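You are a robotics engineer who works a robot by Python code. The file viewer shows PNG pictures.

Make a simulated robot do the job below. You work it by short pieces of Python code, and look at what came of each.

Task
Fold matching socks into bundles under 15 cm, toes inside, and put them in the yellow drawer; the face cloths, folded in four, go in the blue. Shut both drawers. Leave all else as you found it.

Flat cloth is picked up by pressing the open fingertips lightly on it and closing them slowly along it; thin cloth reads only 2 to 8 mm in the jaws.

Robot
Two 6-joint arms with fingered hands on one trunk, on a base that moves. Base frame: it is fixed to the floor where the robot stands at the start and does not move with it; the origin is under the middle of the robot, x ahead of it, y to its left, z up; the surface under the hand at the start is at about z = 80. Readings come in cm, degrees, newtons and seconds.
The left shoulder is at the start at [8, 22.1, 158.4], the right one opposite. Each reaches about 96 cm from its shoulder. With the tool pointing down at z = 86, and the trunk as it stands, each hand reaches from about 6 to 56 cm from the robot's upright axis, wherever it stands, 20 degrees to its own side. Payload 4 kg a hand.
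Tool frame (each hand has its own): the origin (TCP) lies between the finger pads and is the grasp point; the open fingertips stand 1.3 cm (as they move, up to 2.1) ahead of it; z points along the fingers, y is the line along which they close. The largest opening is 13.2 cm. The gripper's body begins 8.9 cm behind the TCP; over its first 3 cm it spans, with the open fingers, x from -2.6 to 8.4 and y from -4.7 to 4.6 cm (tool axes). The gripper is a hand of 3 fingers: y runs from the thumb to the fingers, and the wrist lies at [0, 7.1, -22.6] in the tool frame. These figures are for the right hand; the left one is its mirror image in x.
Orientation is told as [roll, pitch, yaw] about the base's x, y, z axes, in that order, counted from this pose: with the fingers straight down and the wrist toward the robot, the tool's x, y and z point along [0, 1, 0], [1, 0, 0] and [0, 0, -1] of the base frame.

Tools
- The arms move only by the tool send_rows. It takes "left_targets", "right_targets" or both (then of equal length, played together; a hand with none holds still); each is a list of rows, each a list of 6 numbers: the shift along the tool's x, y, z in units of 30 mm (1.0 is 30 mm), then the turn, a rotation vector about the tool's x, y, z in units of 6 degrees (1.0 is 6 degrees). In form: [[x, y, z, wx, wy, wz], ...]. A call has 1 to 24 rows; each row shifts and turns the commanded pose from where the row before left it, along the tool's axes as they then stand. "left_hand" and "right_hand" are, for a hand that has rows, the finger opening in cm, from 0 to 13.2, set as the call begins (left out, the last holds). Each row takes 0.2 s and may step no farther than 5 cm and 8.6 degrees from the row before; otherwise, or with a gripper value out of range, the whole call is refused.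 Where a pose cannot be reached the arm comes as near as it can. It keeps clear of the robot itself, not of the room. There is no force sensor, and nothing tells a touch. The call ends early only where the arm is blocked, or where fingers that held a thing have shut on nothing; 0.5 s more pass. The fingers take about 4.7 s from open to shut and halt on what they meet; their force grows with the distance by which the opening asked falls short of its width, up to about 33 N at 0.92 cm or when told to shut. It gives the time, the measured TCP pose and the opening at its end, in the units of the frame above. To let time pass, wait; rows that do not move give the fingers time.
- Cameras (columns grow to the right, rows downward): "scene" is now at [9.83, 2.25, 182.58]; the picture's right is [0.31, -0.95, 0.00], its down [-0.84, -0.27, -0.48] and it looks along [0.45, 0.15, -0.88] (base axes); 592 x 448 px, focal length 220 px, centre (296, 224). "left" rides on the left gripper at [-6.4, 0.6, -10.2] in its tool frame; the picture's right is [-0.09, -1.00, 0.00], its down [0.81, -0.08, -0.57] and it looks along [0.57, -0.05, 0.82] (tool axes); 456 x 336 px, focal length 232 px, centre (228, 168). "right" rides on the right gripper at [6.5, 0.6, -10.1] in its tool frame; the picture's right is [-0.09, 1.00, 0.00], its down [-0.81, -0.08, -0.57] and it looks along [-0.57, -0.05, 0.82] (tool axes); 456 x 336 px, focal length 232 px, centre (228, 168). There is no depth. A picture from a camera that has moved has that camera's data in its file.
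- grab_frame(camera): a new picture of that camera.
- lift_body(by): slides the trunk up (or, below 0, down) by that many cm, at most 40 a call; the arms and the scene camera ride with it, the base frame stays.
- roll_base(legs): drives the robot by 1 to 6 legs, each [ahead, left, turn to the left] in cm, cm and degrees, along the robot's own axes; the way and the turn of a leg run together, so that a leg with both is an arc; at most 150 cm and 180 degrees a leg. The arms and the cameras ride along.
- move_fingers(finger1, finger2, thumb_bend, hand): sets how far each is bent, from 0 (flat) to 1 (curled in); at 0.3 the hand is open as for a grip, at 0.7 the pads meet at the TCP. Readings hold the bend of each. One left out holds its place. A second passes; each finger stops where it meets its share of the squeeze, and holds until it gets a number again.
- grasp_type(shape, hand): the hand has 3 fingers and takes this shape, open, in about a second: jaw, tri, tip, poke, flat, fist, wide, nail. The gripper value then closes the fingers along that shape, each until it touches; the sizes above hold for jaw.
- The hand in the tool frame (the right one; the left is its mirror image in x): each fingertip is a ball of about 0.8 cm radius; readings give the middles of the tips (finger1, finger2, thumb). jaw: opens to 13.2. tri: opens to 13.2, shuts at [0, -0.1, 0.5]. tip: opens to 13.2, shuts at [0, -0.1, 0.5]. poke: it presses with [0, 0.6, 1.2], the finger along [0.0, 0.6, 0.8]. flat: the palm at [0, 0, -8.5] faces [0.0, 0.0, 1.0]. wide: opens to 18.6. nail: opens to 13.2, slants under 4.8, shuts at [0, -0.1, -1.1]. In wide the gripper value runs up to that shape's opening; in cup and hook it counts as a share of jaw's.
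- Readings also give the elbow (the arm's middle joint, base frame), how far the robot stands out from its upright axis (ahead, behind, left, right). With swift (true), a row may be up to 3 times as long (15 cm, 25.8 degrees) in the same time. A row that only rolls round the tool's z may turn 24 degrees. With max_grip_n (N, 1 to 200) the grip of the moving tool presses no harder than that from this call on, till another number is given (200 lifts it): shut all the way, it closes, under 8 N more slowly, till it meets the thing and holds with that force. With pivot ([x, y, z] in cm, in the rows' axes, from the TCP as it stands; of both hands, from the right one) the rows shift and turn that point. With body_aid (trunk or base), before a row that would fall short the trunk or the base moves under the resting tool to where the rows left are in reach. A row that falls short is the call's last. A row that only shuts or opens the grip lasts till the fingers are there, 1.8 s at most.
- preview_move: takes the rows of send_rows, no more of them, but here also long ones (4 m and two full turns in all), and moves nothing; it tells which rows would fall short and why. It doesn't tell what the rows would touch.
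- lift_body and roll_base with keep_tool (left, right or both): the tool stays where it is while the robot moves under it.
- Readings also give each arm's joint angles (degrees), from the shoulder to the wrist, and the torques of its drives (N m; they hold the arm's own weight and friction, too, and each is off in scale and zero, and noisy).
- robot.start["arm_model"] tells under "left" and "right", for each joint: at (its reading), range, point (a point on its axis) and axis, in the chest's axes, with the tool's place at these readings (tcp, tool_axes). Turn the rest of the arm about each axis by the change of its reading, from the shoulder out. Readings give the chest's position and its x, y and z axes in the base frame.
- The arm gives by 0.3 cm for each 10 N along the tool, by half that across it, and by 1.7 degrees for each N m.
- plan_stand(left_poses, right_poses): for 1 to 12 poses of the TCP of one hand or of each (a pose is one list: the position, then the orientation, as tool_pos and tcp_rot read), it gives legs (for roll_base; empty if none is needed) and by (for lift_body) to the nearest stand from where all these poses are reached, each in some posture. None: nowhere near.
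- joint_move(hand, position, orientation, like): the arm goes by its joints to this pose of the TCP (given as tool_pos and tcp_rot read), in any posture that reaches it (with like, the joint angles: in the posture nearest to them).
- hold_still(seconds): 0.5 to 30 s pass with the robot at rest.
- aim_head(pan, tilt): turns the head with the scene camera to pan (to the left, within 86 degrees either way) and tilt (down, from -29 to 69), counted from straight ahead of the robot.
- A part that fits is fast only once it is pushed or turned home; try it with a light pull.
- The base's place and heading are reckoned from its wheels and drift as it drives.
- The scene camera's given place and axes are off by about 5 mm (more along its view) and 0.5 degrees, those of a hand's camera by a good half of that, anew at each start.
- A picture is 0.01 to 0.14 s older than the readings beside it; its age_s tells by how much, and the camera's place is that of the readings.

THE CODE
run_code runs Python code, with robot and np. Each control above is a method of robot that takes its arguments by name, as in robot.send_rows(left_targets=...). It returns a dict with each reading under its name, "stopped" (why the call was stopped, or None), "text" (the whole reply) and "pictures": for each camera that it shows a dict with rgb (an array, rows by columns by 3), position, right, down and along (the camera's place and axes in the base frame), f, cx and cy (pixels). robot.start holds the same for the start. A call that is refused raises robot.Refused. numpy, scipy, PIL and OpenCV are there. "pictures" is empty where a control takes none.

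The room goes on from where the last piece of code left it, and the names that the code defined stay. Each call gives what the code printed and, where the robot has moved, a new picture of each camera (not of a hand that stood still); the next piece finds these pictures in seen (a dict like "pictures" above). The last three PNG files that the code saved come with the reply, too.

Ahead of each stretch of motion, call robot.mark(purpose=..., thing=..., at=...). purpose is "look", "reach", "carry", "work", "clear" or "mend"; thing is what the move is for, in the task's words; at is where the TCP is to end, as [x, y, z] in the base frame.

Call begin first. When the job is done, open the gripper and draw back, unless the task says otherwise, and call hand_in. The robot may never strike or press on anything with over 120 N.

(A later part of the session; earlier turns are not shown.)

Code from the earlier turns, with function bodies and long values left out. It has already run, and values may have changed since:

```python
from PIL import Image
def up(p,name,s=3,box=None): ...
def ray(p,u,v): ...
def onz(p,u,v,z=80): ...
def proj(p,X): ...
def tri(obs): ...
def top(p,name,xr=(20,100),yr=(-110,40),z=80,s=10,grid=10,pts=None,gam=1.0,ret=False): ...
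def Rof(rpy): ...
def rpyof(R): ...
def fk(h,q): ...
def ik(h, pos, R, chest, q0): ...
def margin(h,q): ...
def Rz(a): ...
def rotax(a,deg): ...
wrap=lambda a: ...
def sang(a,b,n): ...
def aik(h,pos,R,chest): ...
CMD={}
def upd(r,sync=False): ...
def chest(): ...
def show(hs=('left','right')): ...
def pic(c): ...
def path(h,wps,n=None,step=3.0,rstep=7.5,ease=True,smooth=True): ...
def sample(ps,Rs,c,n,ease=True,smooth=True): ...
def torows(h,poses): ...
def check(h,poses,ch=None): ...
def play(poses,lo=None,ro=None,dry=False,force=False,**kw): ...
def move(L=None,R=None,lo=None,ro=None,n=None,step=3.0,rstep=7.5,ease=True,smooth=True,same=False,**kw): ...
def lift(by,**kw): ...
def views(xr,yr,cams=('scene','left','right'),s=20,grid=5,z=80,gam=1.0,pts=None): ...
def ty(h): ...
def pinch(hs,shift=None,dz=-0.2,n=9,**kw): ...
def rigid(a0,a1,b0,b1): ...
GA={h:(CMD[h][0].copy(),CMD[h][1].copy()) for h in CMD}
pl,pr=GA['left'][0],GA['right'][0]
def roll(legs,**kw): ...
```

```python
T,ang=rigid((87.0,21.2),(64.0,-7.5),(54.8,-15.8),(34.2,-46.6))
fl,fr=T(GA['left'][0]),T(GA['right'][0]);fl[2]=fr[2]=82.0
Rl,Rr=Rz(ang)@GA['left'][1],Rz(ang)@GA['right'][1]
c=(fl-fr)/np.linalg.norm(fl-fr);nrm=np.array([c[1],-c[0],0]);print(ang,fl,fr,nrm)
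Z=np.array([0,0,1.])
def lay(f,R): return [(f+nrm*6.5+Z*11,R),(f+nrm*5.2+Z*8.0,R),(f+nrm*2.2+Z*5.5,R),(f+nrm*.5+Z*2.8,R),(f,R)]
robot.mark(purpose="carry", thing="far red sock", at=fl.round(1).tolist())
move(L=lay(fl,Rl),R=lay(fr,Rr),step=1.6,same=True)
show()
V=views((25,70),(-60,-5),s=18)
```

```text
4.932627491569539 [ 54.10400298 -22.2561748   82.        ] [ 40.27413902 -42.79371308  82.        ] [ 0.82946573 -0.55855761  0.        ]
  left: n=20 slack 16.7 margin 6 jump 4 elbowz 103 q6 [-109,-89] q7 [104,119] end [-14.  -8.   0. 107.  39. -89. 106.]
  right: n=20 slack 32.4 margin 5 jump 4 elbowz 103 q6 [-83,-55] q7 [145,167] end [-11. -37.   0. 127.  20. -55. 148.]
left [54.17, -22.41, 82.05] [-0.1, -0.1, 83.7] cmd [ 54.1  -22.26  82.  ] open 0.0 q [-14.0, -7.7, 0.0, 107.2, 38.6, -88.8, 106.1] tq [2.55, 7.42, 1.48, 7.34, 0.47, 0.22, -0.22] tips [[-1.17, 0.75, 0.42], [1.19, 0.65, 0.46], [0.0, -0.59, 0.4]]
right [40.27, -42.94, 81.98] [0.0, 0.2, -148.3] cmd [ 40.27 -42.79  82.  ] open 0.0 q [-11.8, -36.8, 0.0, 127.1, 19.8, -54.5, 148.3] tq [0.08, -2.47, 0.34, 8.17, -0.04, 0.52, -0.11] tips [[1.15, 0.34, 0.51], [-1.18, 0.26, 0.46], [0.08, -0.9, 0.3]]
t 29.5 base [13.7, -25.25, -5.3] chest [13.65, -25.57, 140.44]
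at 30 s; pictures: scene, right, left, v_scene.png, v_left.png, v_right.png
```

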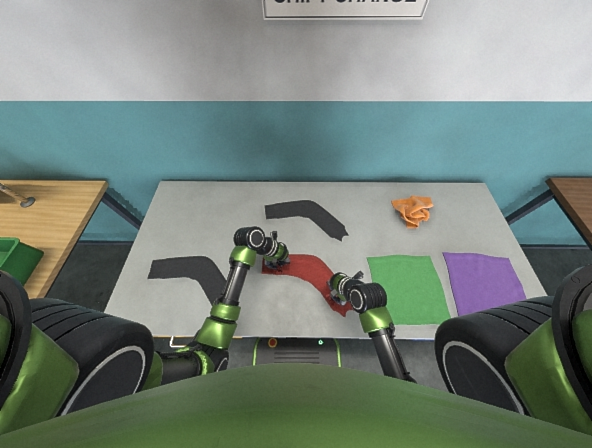

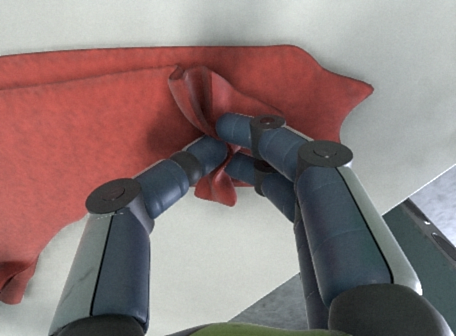

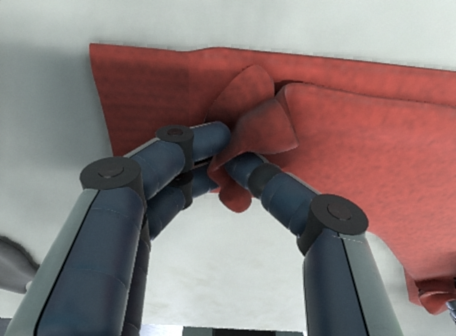

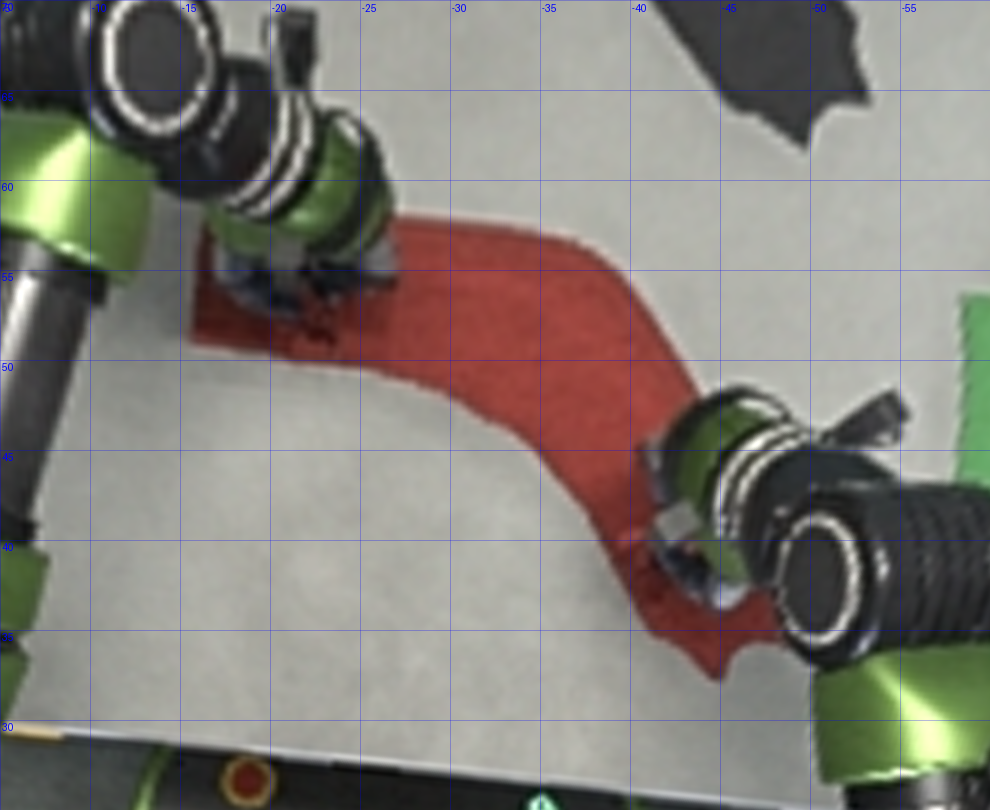

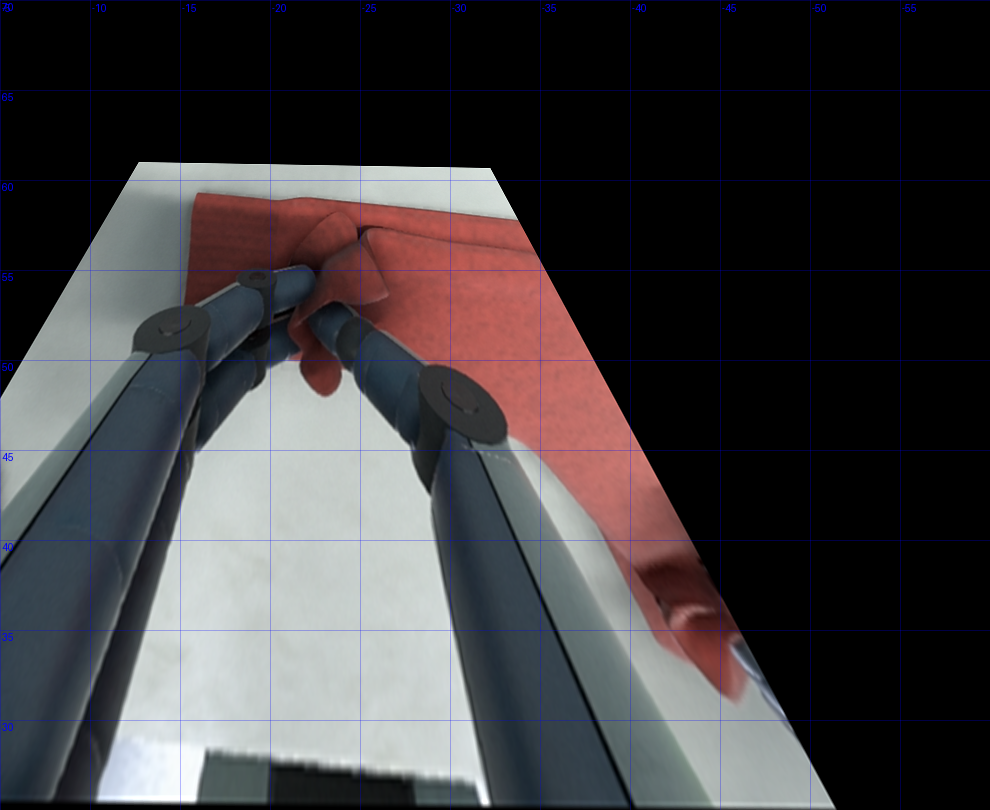

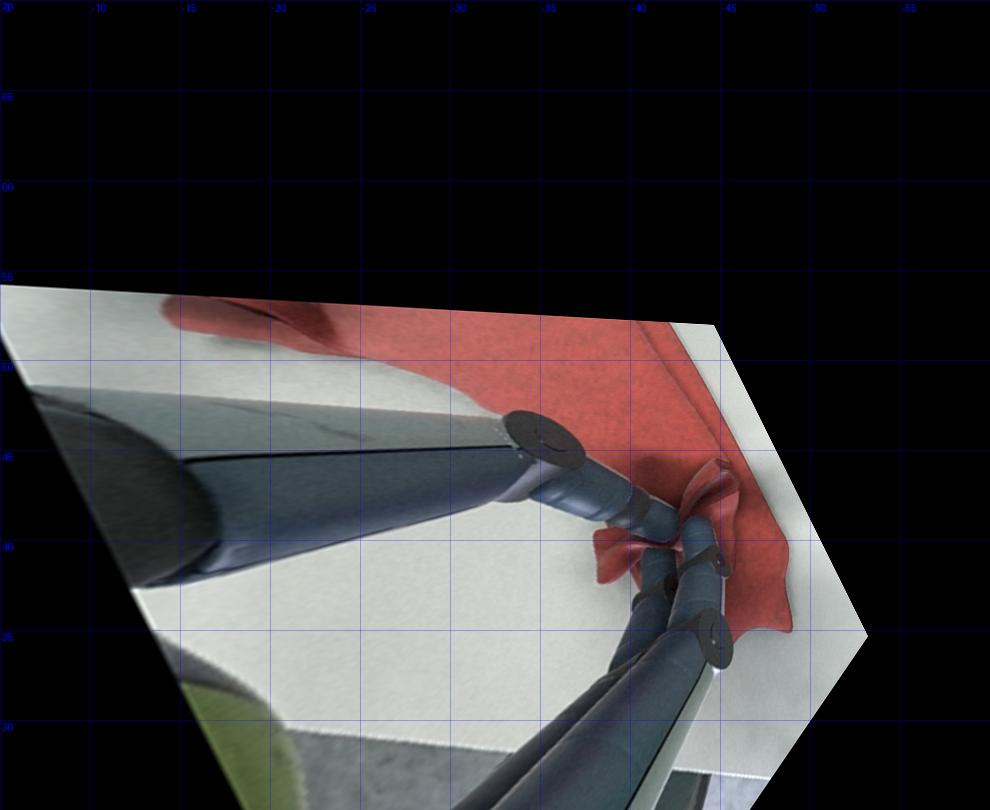

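```python
def release(hs,opening=4.5,shift=None,extra=None,n=8,rise=None,**kw):
    poses={}
    for h in hs:
        p,R=CMD[h];sh=(shift or {}).get(h,0.0);ex=np.array((extra or {}).get(h,[0,0,0]),float);out=[]
        for i in range(1,n+1):
            out.append((p+ty(h)*sh*i/n+ex*min(1,i/2),R))
        e=out[-1][0]
        if rise is not None:
            rv=np.array(rise[h] if isinstance(rise,dict) else rise,float)
            for f in(.12,.35,.62,.85,1): out.append((e+rv*np.array([f*f,f*f,f]),R))
        poses[h]=out
    return play(poses,lo=opening if 'left' in hs else None,ro=opening if 'right' in hs else None,**kw)
robot.mark(purpose="clear", thing="red socks", at=[55,-20.4,88])
release(['left','right'],shift={'left':1.9,'right':1.9},extra={'left':[.7,0,-.05],'right':[.35,-.6,-.05]},rise=[0,0,6])
show()
V=views((25,70),(-60,-5),s=18)
```

```text
left: n=13 slack 22.6 margin 16 jump 2 elbowz 103 q6 [-99,-89] q7 [103,109] end [-10.  -6.   0. 115.  40. -99. 109.]
  right: n=13 slack 33.1 margin 9 jump 3 elbowz 108 q6 [-65,-55] q7 [142,147] end [ -6. -39.   0. 138.  21. -65. 146.]
left [55.02, -20.52, 87.95] [-0.1, -0.1, 83.7] cmd [ 55.   -20.37  87.95] open 4.45 q [-10.5, -6.1, 0.0, 115.5, 39.7, -98.7, 109.7] tq [1.38, 7.68, 1.57, 7.5, 0.59, 0.22, -0.03] tips [[-1.22, 3.05, 0.53], [1.25, 3.03, 0.48], [-0.05, -3.14, 0.39]]
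right [39.0, -44.56, 87.9] [0.1, 0.2, -148.3] cmd [ 39.01 -44.4   87.95] open 4.6 q [-5.5, -39.6, 0.0, 138.1, 22.0, -64.4, 144.9] tq [0.92, -3.5, 0.4, 8.66, 0.21, 0.35, -0.19] tips [[1.21, 3.14, 0.49], [-1.19, 2.98, 0.54], [0.06, -3.18, 0.41]]
t 32.7 base [13.7, -25.25, -5.3] chest [13.66, -25.55, 140.44]
at 33 s; pictures: scene, right, left, v_scene.png, v_left.png, v_right.png
```

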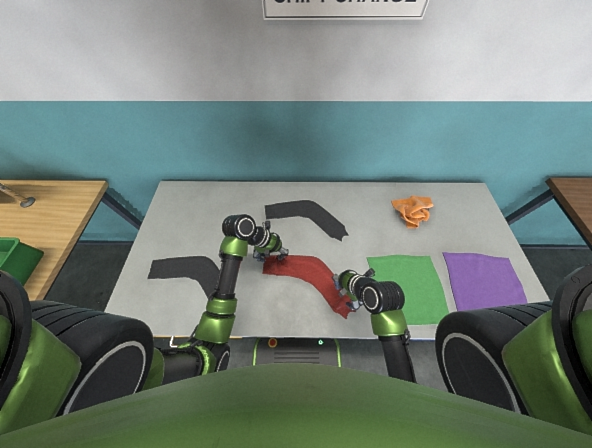

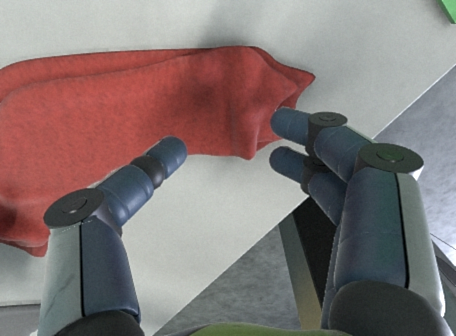

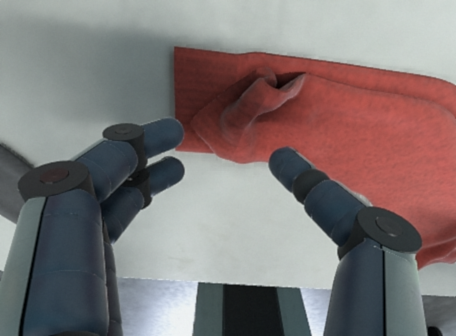

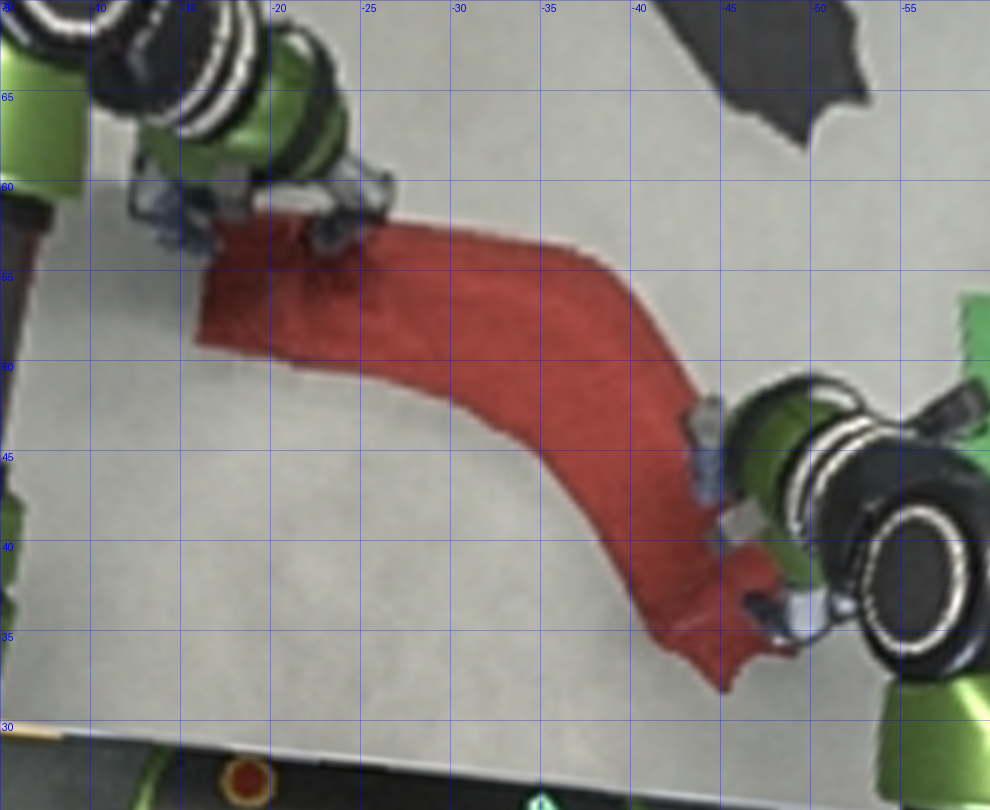

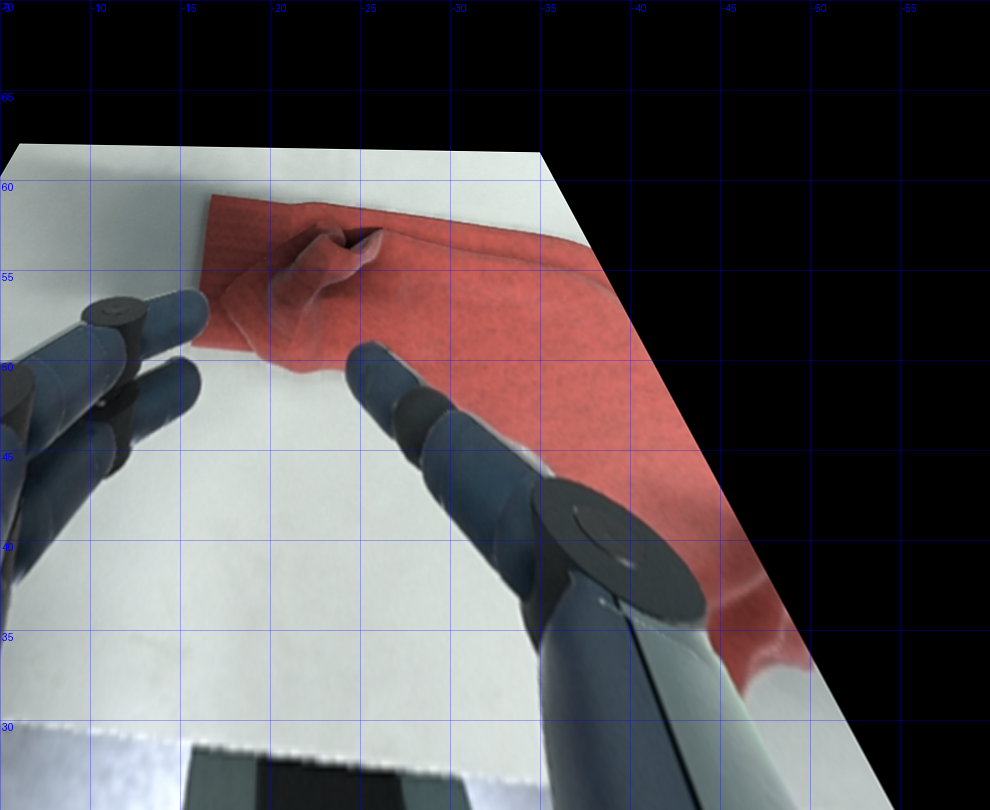

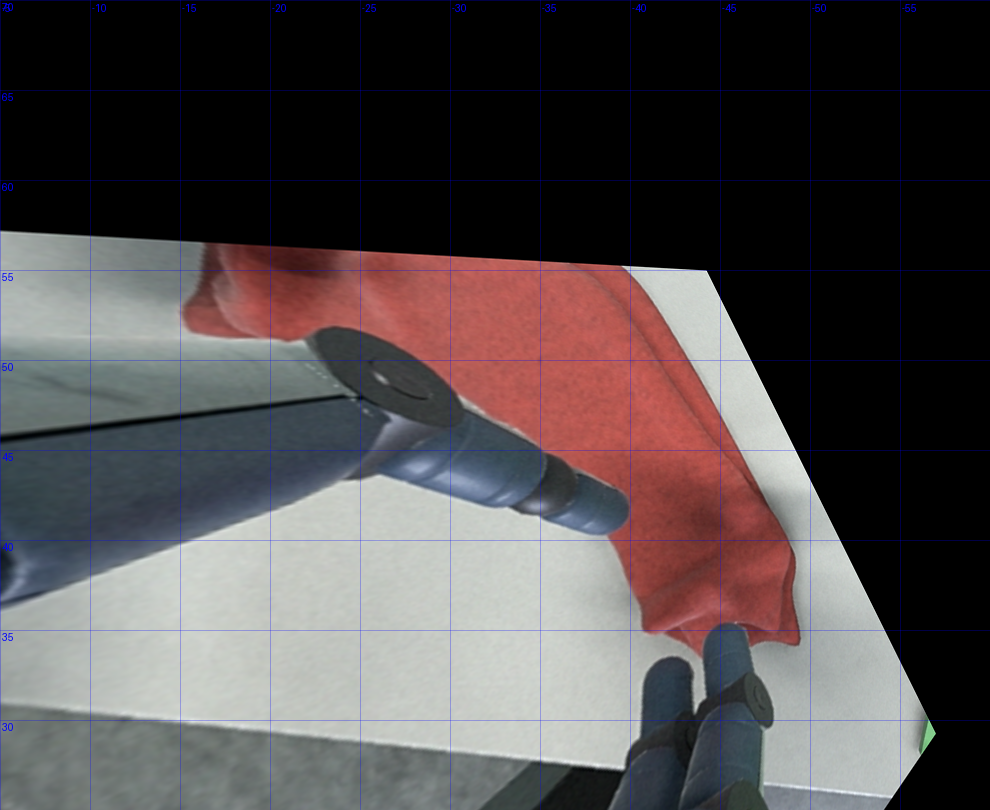

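```python
B=np.array([52.5,-36.1,0]);fd=np.array([-.865,-.5,0]);ld=np.array([.1,.995,0])
def F(s,z,m=0): return B+fd*s+Z*z+m*np.array([-fd[1],fd[0],0])
robot.mark(purpose="reach", thing="toes of the red socks", at=F(15.6,81.5).round(1).tolist())
move(R=[(F(17.4,84),[0,0,-150]),(F(17.6,81.7),[0,0,-150])],n=6)
show(['right'])
pinch(['right'],shift={'right':-2.0},dz=-0.25)
show(['right'])
```

```text
right: n=6 slack 34.0 margin 10 jump 3 elbowz 109 q6 [-63,-53] q7 [141,145] end [ -5. -42.   0. 128.  24. -53. 141.]
right [37.27, -45.03, 81.71] [0.0, 0.2, -149.9] cmd [ 37.28 -44.9   81.7 ] open 4.58 q [-3.9, -42.1, 0.0, 128.7, 24.9, -53.6, 139.3] tq [0.78, -5.56, 0.39, 7.64, 0.21, 0.35, -0.15] tips [[1.21, 3.14, 0.49], [-1.19, 2.98, 0.54], [0.06, -3.18, 0.41]]
t 34.6 base [13.7, -25.25, -5.3] chest [13.64, -25.56, 140.44]
  right: n=9 slack 33.1 margin 19 jump 1 elbowz 109 q6 [-53,-53] q7 [142,147] end [ -9. -39.   0. 127.  20. -53. 147.]
right [39.05, -44.03, 81.71] [0.1, 0.4, -149.9] cmd [ 39.01 -43.9   81.45] open 0.0 q [-8.3, -39.1, 0.0, 127.6, 21.7, -53.4, 145.1] tq [0.85, -5.19, 0.31, 5.58, -0.15, 0.13, -0.17] tips [[1.19, 0.75, 0.63], [-1.22, 0.8, 0.66], [0.04, -1.06, 0.35]]
t 37.1 base [13.7, -25.25, -5.3] chest [13.6, -25.53, 140.44]
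at 37 s; pictures: scene, right
```

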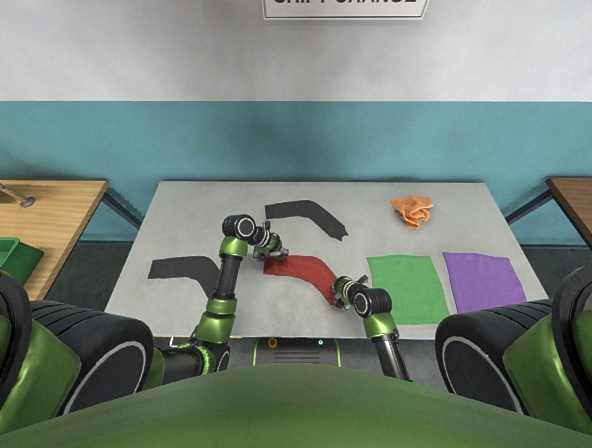

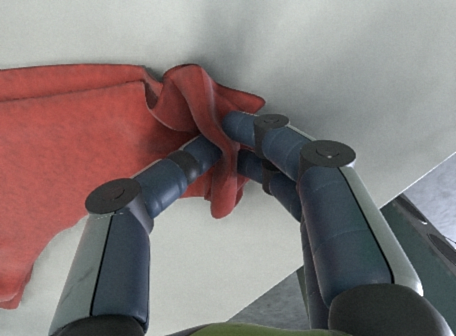

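```python
robot.mark(purpose="work", thing="toes of the red socks", at=F(3.2,83.2).round(1).tolist())
move(R=[(F(15.0,84),None),(F(13,86.3),None),(F(9.5,87.5),None)],step=1.6)
show(['right'])
def crop(p,c,name,half=45,s=8,gam=1.0):
    u,v=proj(p,c);box=(int(u-half*1.3),int(v-half),int(u+half*1.3),int(v+half))
    im=Image.fromarray((255*(np.asarray(p['rgb'])/255.)**gam).astype(np.uint8)).crop(box);im.resize((im.width*s,im.height*s),Image.BICUBIC).save(name)
crop(pic('scene'),F(5,80),'a.png');up(pic('left'),'b.png',2);up(pic('right'),'c.png',2)
```

```text
right: n=7 slack 34.0 margin 11 jump 3 elbowz 106 q6 [-66,-55] q7 [148,161] end [-17. -29.   0. 132.  13. -66. 161.]
right [44.31, -40.98, 87.43] [0.0, 0.1, -149.9] cmd [ 44.28 -40.85  87.5 ] open 0.0 q [-16.9, -29.4, 0.0, 132.6, 13.2, -65.2, 159.8] tq [0.61, -0.18, 0.28, 8.32, 0.08, 0.64, -0.17] tips [[1.28, 0.53, 0.52], [-1.16, 0.57, 0.53], [-0.03, -0.87, 0.31]]
t 40.2 base [13.7, -25.25, -5.3] chest [13.69, -25.56, 140.44]
at 40 s; pictures: scene, right, a.png, b.png, c.png
```

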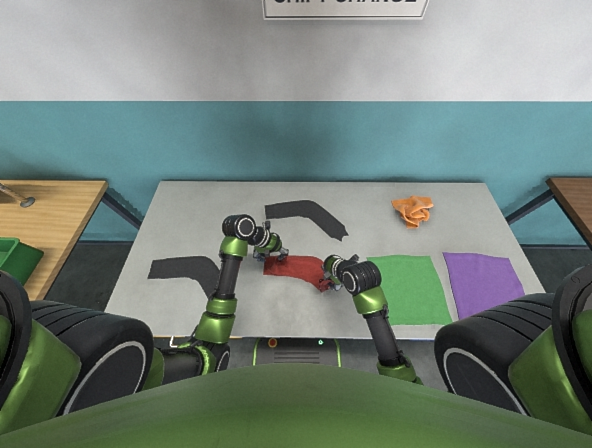

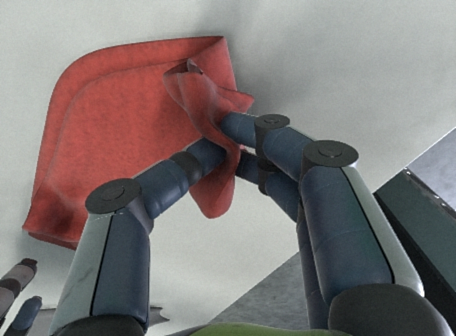

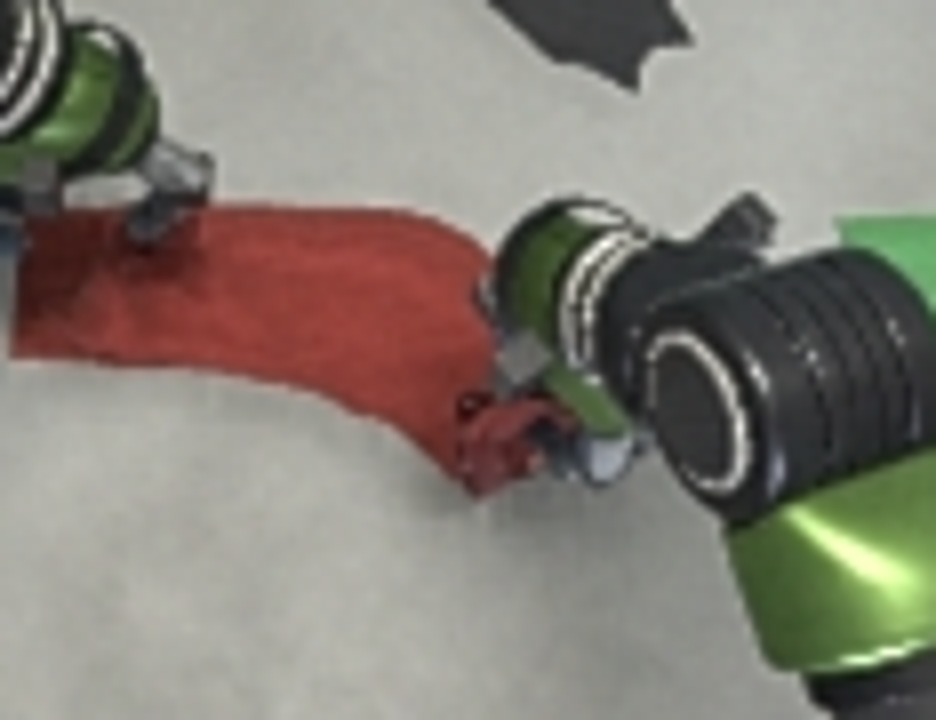

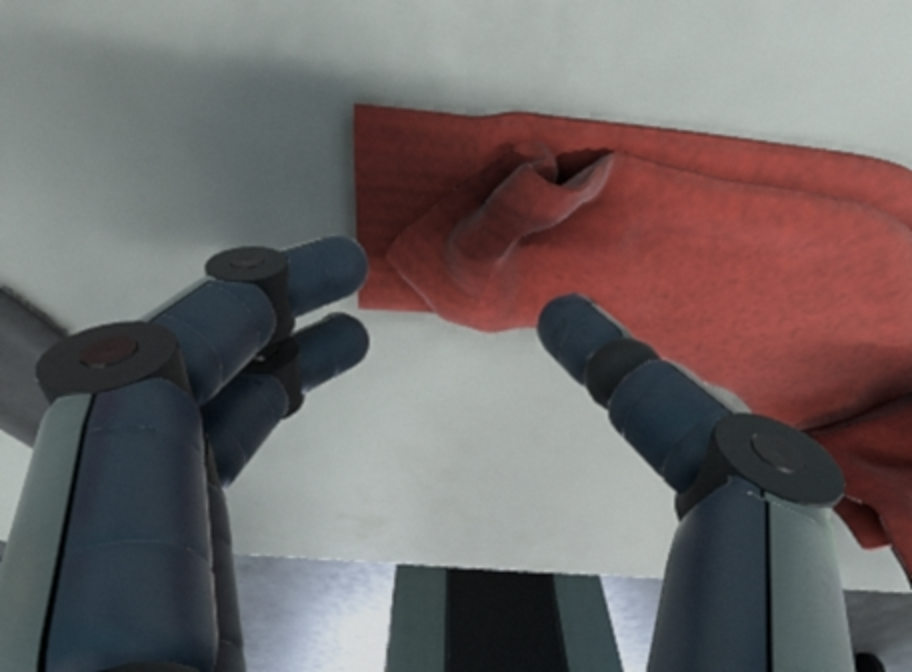

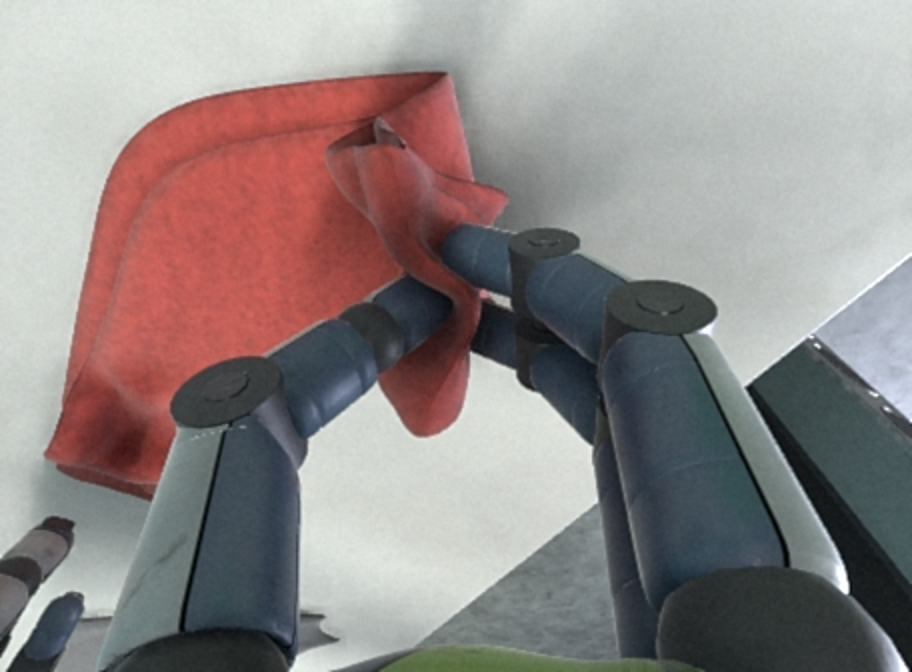

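```python
move(R=[(F(6,86.6),None),(F(3.6,84.8),None),(F(2.6,83.0),None)],step=1.5)
show(['right'])
V=views((30,65),(-55,-10),s=20,cams=('scene','right'),z=80.6)
```

```text
right: n=7 slack 28.6 margin 7 jump 3 elbowz 104 q6 [-66,-61] q7 [162,165] end [-22. -19.   0. 118.  10. -61. 165.]
right [50.3, -37.57, 82.95] [0.0, 0.1, -149.9] cmd [ 50.25 -37.4   83.  ] open 0.0 q [-21.7, -19.1, 0.0, 118.4, 10.3, -60.4, 164.1] tq [0.35, 3.4, 0.42, 8.04, -0.02, 0.63, -0.22] tips [[1.28, 0.53, 0.52], [-1.16, 0.57, 0.53], [-0.03, -0.87, 0.31]]
t 42.2 base [13.7, -25.25, -5.3] chest [13.72, -25.54, 140.44]
at 42 s; pictures: scene, right, v_scene.png, v_right.png
```

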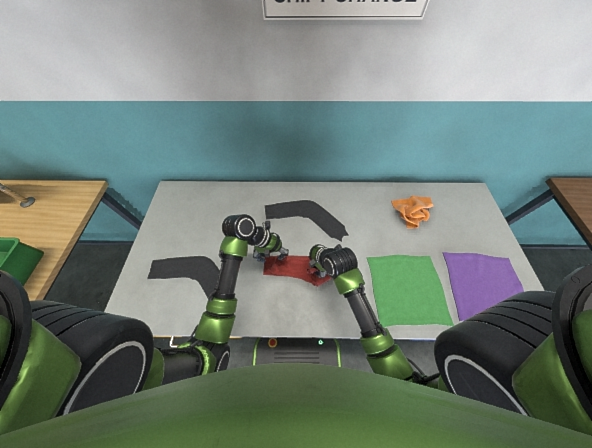

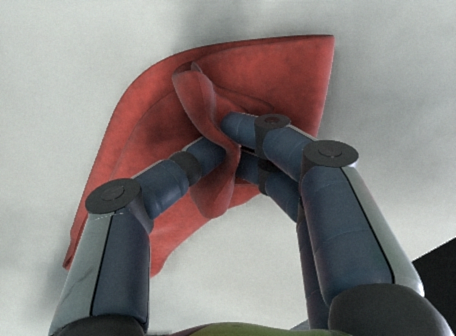

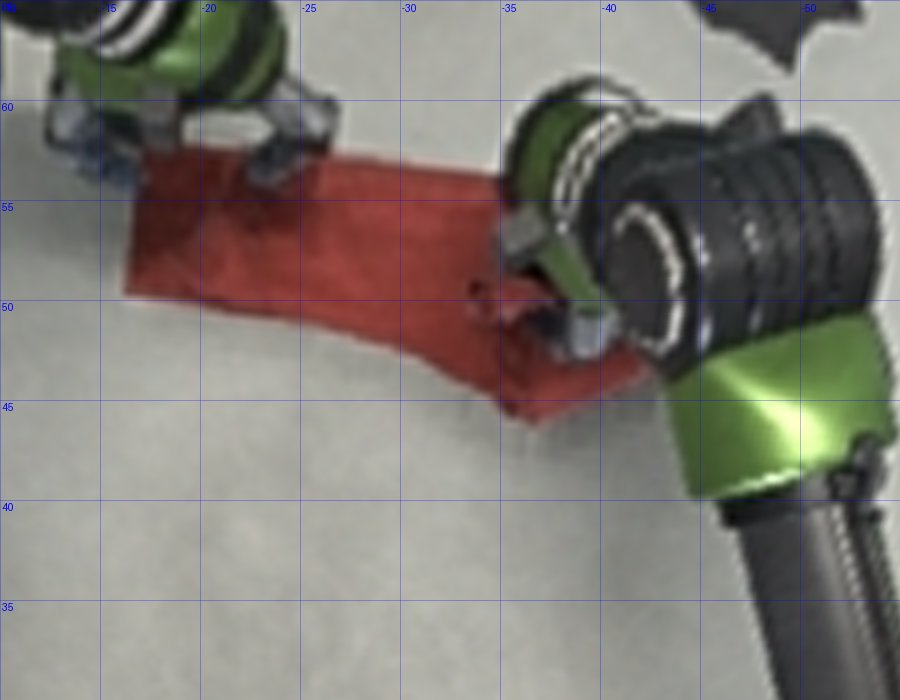

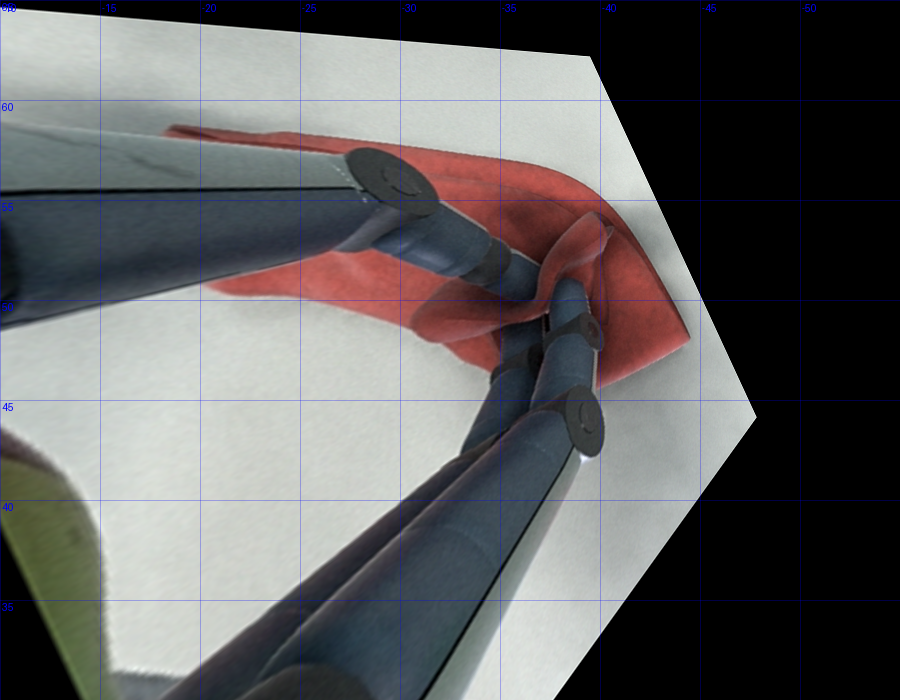

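```python
def Lg(t,z,m=0): return B+ld*t+Z*z+m*np.array([ld[1],-ld[0],0])
robot.mark(purpose="clear", thing="toes of the red socks", at=[52,-58,91])
release(['right'],opening=3.2,shift={'right':1.4},n=6,rise=[0,0,4.5])
up(pic('right'),'a.png',2)
robot.mark(purpose="reach", thing="cuffs of the red socks", at=Lg(15.8,81.7).round(1).tolist())
move(R=[((50,-46,90),None),((53,-60,91),[0,0,-135])],L=[(Lg(15.8,85.5,.2),[0,0,84.3])],lo=5.3,ro=4.5,step=2.8)
show()
V=views((30,65),(-55,-10),s=20,z=80.8,pts=[Lg(15.8+3.45,0,.2),Lg(15.8-3.45,0,.2),B])
```

```text
right: n=11 slack 28.7 margin 7 jump 2 elbowz 104 q6 [-68,-60] q7 [164,165] end [-21. -20.   0. 127.  10. -68. 165.]
  left: n=10 slack 25.9 margin 16 jump 0 elbowz 103 q6 [-99,-95] q7 [107,109] end [-10.  -8.   0. 113.  40. -95. 107.]
  right: n=10 slack 29.4 margin 10 jump 7 elbowz 103 q6 [-100,-69] q7 [117,162] end [  25.   -5.    0.  120.   39. -100.  117.]
left [54.38, -20.58, 85.54] [0.0, -0.1, 84.2] cmd [ 54.28 -20.4   85.5 ] open 5.2 q [-10.9, -7.9, 0.0, 113.3, 39.3, -95.0, 107.8] tq [1.3, 7.18, 1.46, 7.7, 0.49, 0.36, -0.04] tips [[-1.22, 3.41, 0.5], [1.15, 3.34, 0.57], [0.04, -3.52, 0.41]]
right [53.04, -60.17, 90.88] [-0.2, 0.2, -135.3] cmd [ 53. -60.  91.] open 4.47 q [25.3, -5.2, 0.0, 119.7, 39.4, -99.8, 116.8] tq [0.97, 7.87, 0.26, 7.89, 0.29, 0.14, -0.16] tips [[1.23, 3.09, 0.48], [-1.23, 3.13, 0.46], [0.01, -3.16, 0.49]]
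t 47.3 base [13.7, -25.25, -5.3] chest [13.78, -25.62, 140.44]
at 47 s; pictures: scene, right, left, v_scene.png, v_left.png, v_right.png
```

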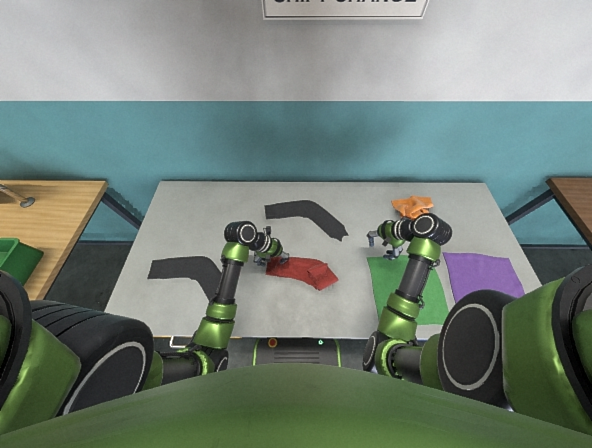

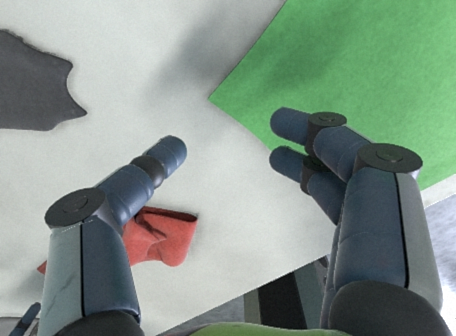

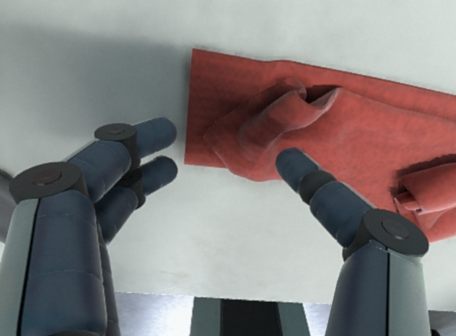

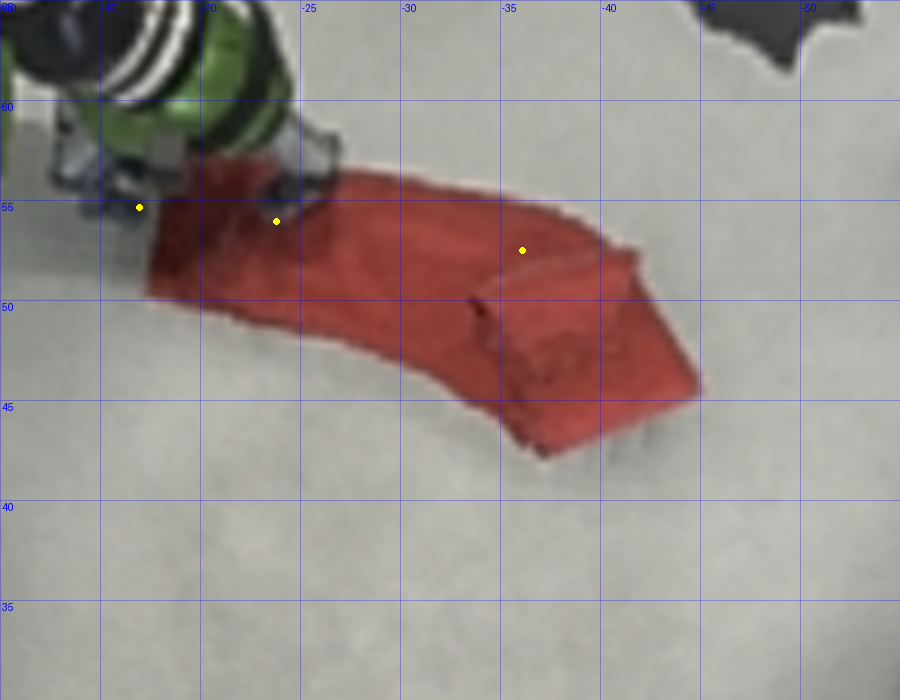

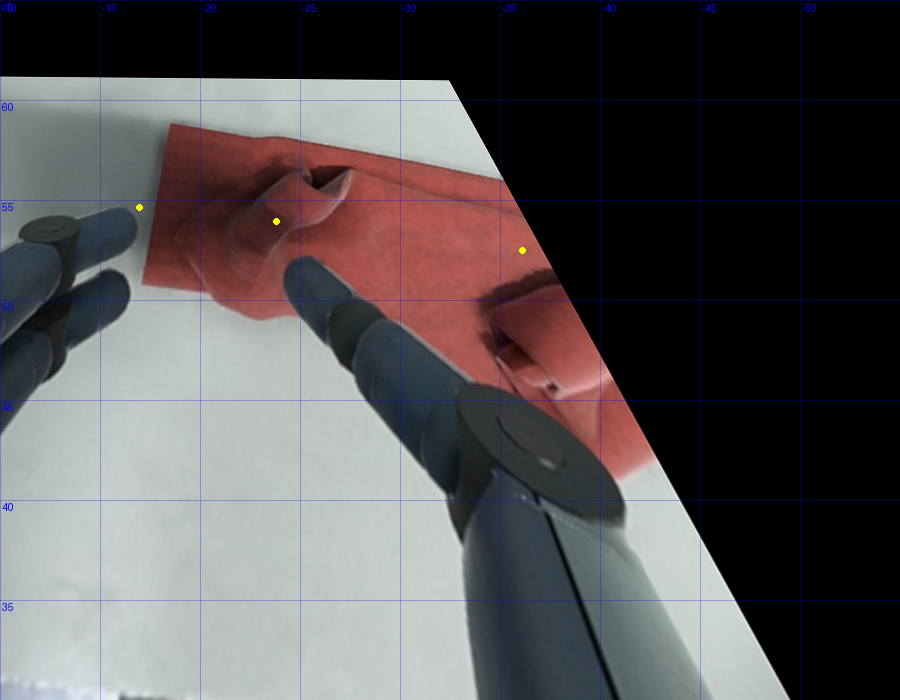

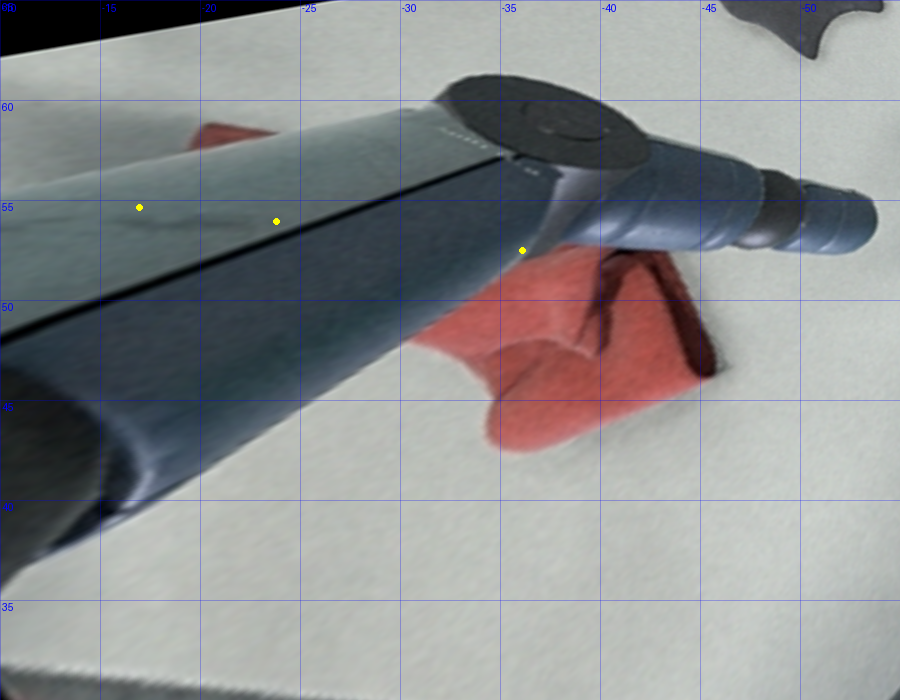

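```python
robot.mark(purpose="reach", thing="cuffs of the red socks", at=[53.6,-24.3,81.5])
move(L=[((53.95,-21.9,83.5),[0,0,80]),((53.95,-22.0,81.7),[0,0,80])],n=5)
pinch(['left'],shift={'left':-2.3},dz=-0.3,n=10)
show(['left'])
up(pic('left'),'a.png',2)
B=np.array([51.2,-37,0]);fd=np.array([-.9,-.435,0]);ld=np.array([.17,.985,0])
robot.mark(purpose="work", thing="legs of the red socks", at=F(7.3,84.5).round(1).tolist())
move(L=[((53.0,-25.2,85),[0,0,78]),((51.2,-27.8,89),[0,0,68]),((47.5,-33,91.3),[0,0,52])],step=1.8)
show(['left'])
crop(pic('scene'),F(0,82),'b.png',half=35,s=10);up(pic('right'),'c.png',2)
```

```text
left: n=5 slack 22.7 margin 20 jump 2 elbowz 103 q6 [-95,-91] q7 [102,107] end [-13.  -7.   0. 106.  40. -91. 102.]
  left: n=10 slack 22.2 margin 24 jump 0 elbowz 103 q6 [-91,-89] q7 [102,105] end [-17.  -7.   0. 105.  39. -89. 105.]
left [53.69, -24.44, 81.73] [0.0, -0.1, 79.9] cmd [ 53.55 -24.27  81.4 ] open 0.05 q [-17.4, -6.6, 0.0, 105.5, 38.7, -88.7, 105.5] tq [1.04, 5.01, 1.61, 4.55, 0.19, 0.27, -0.11] tips [[-1.21, 0.68, 0.68], [1.26, 0.56, 0.64], [-0.02, -1.51, 0.47]]
t 51.8 base [13.7, -25.24, -5.3] chest [13.69, -25.56, 140.44]
  left: n=10 slack 22.9 margin 7 jump 3 elbowz 103 q6 [-108,-90] q7 [106,109] end [ -34.    0.    0.  114.   43. -108.  107.]
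left [47.54, -33.24, 91.23] [0.0, -0.3, 52.0] cmd [ 47.5 -33.   91.3] open 0.3 q [-34.3, 0.1, 0.0, 114.8, 42.0, -107.7, 107.7] tq [1.5, 10.18, 1.57, 7.08, 0.65, 0.35, -0.08] tips [[-1.25, 0.44, 0.53], [1.19, 0.47, 0.45], [-0.04, -0.97, 0.19]]
t 55.2 base [13.7, -25.25, -5.3] chest [13.77, -25.63, 140.44]
at 57 s; pictures: scene, left, a.png, b.png, c.png
```

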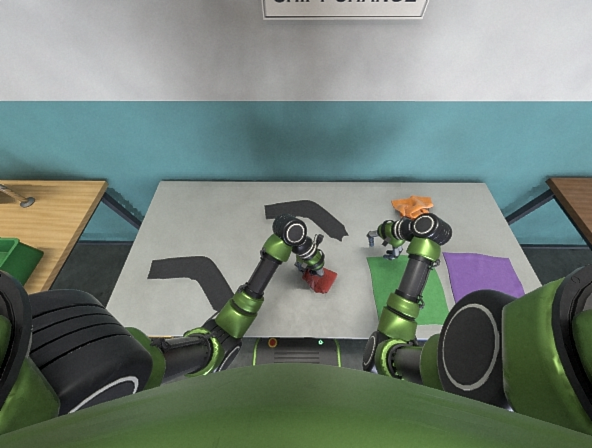

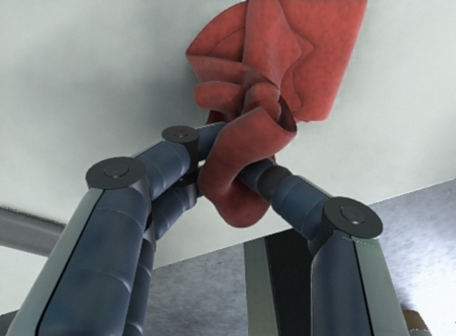

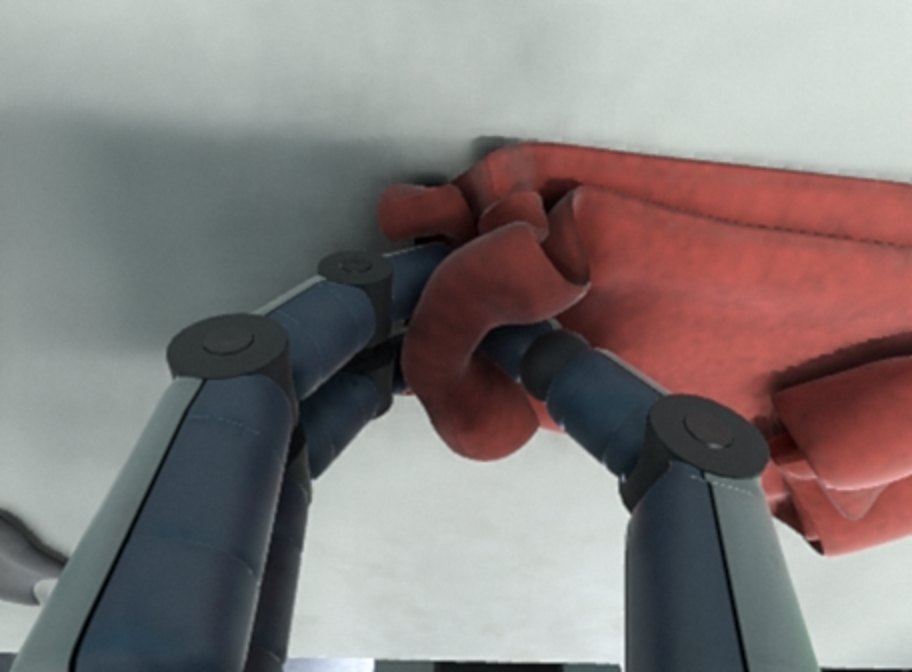

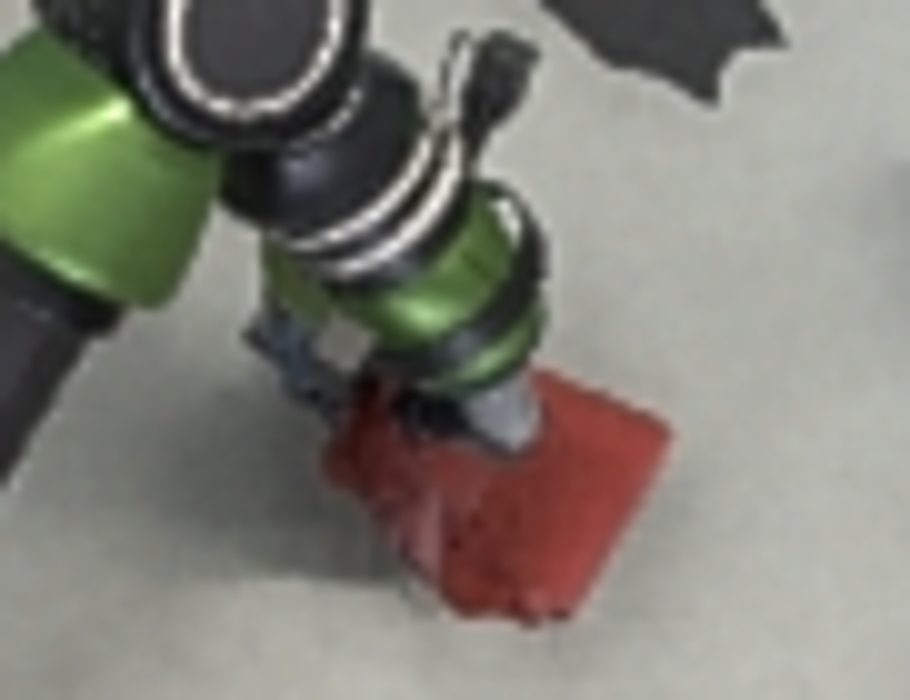

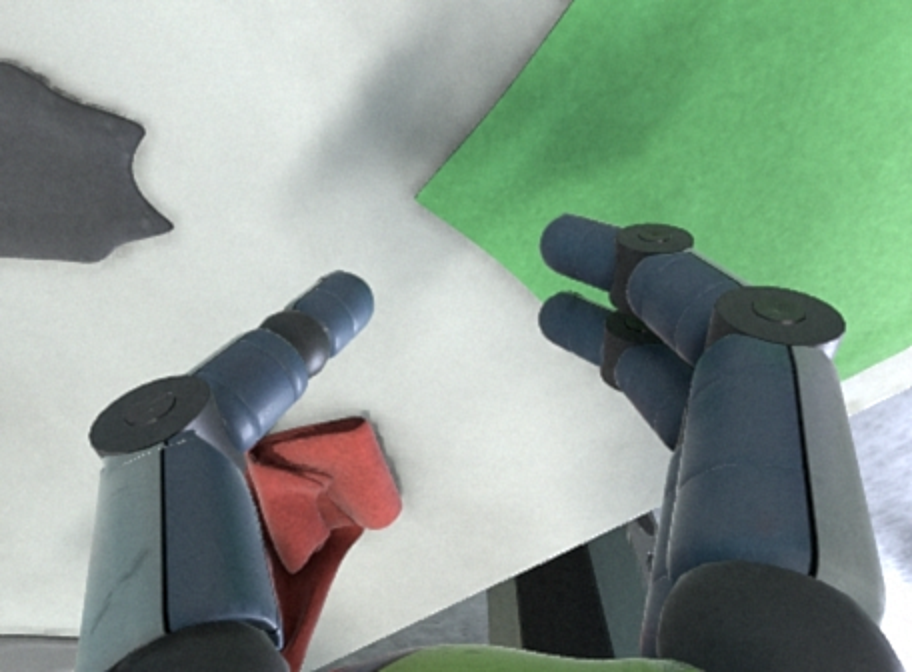

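```python
V=views((32,62),(-52,-22),s=30,z=80.8,pts=[CMD['left'][0],B,F(7.3,0)])
```

```text
at 58 s; pictures: v_scene.png, v_left.png, v_right.png
```

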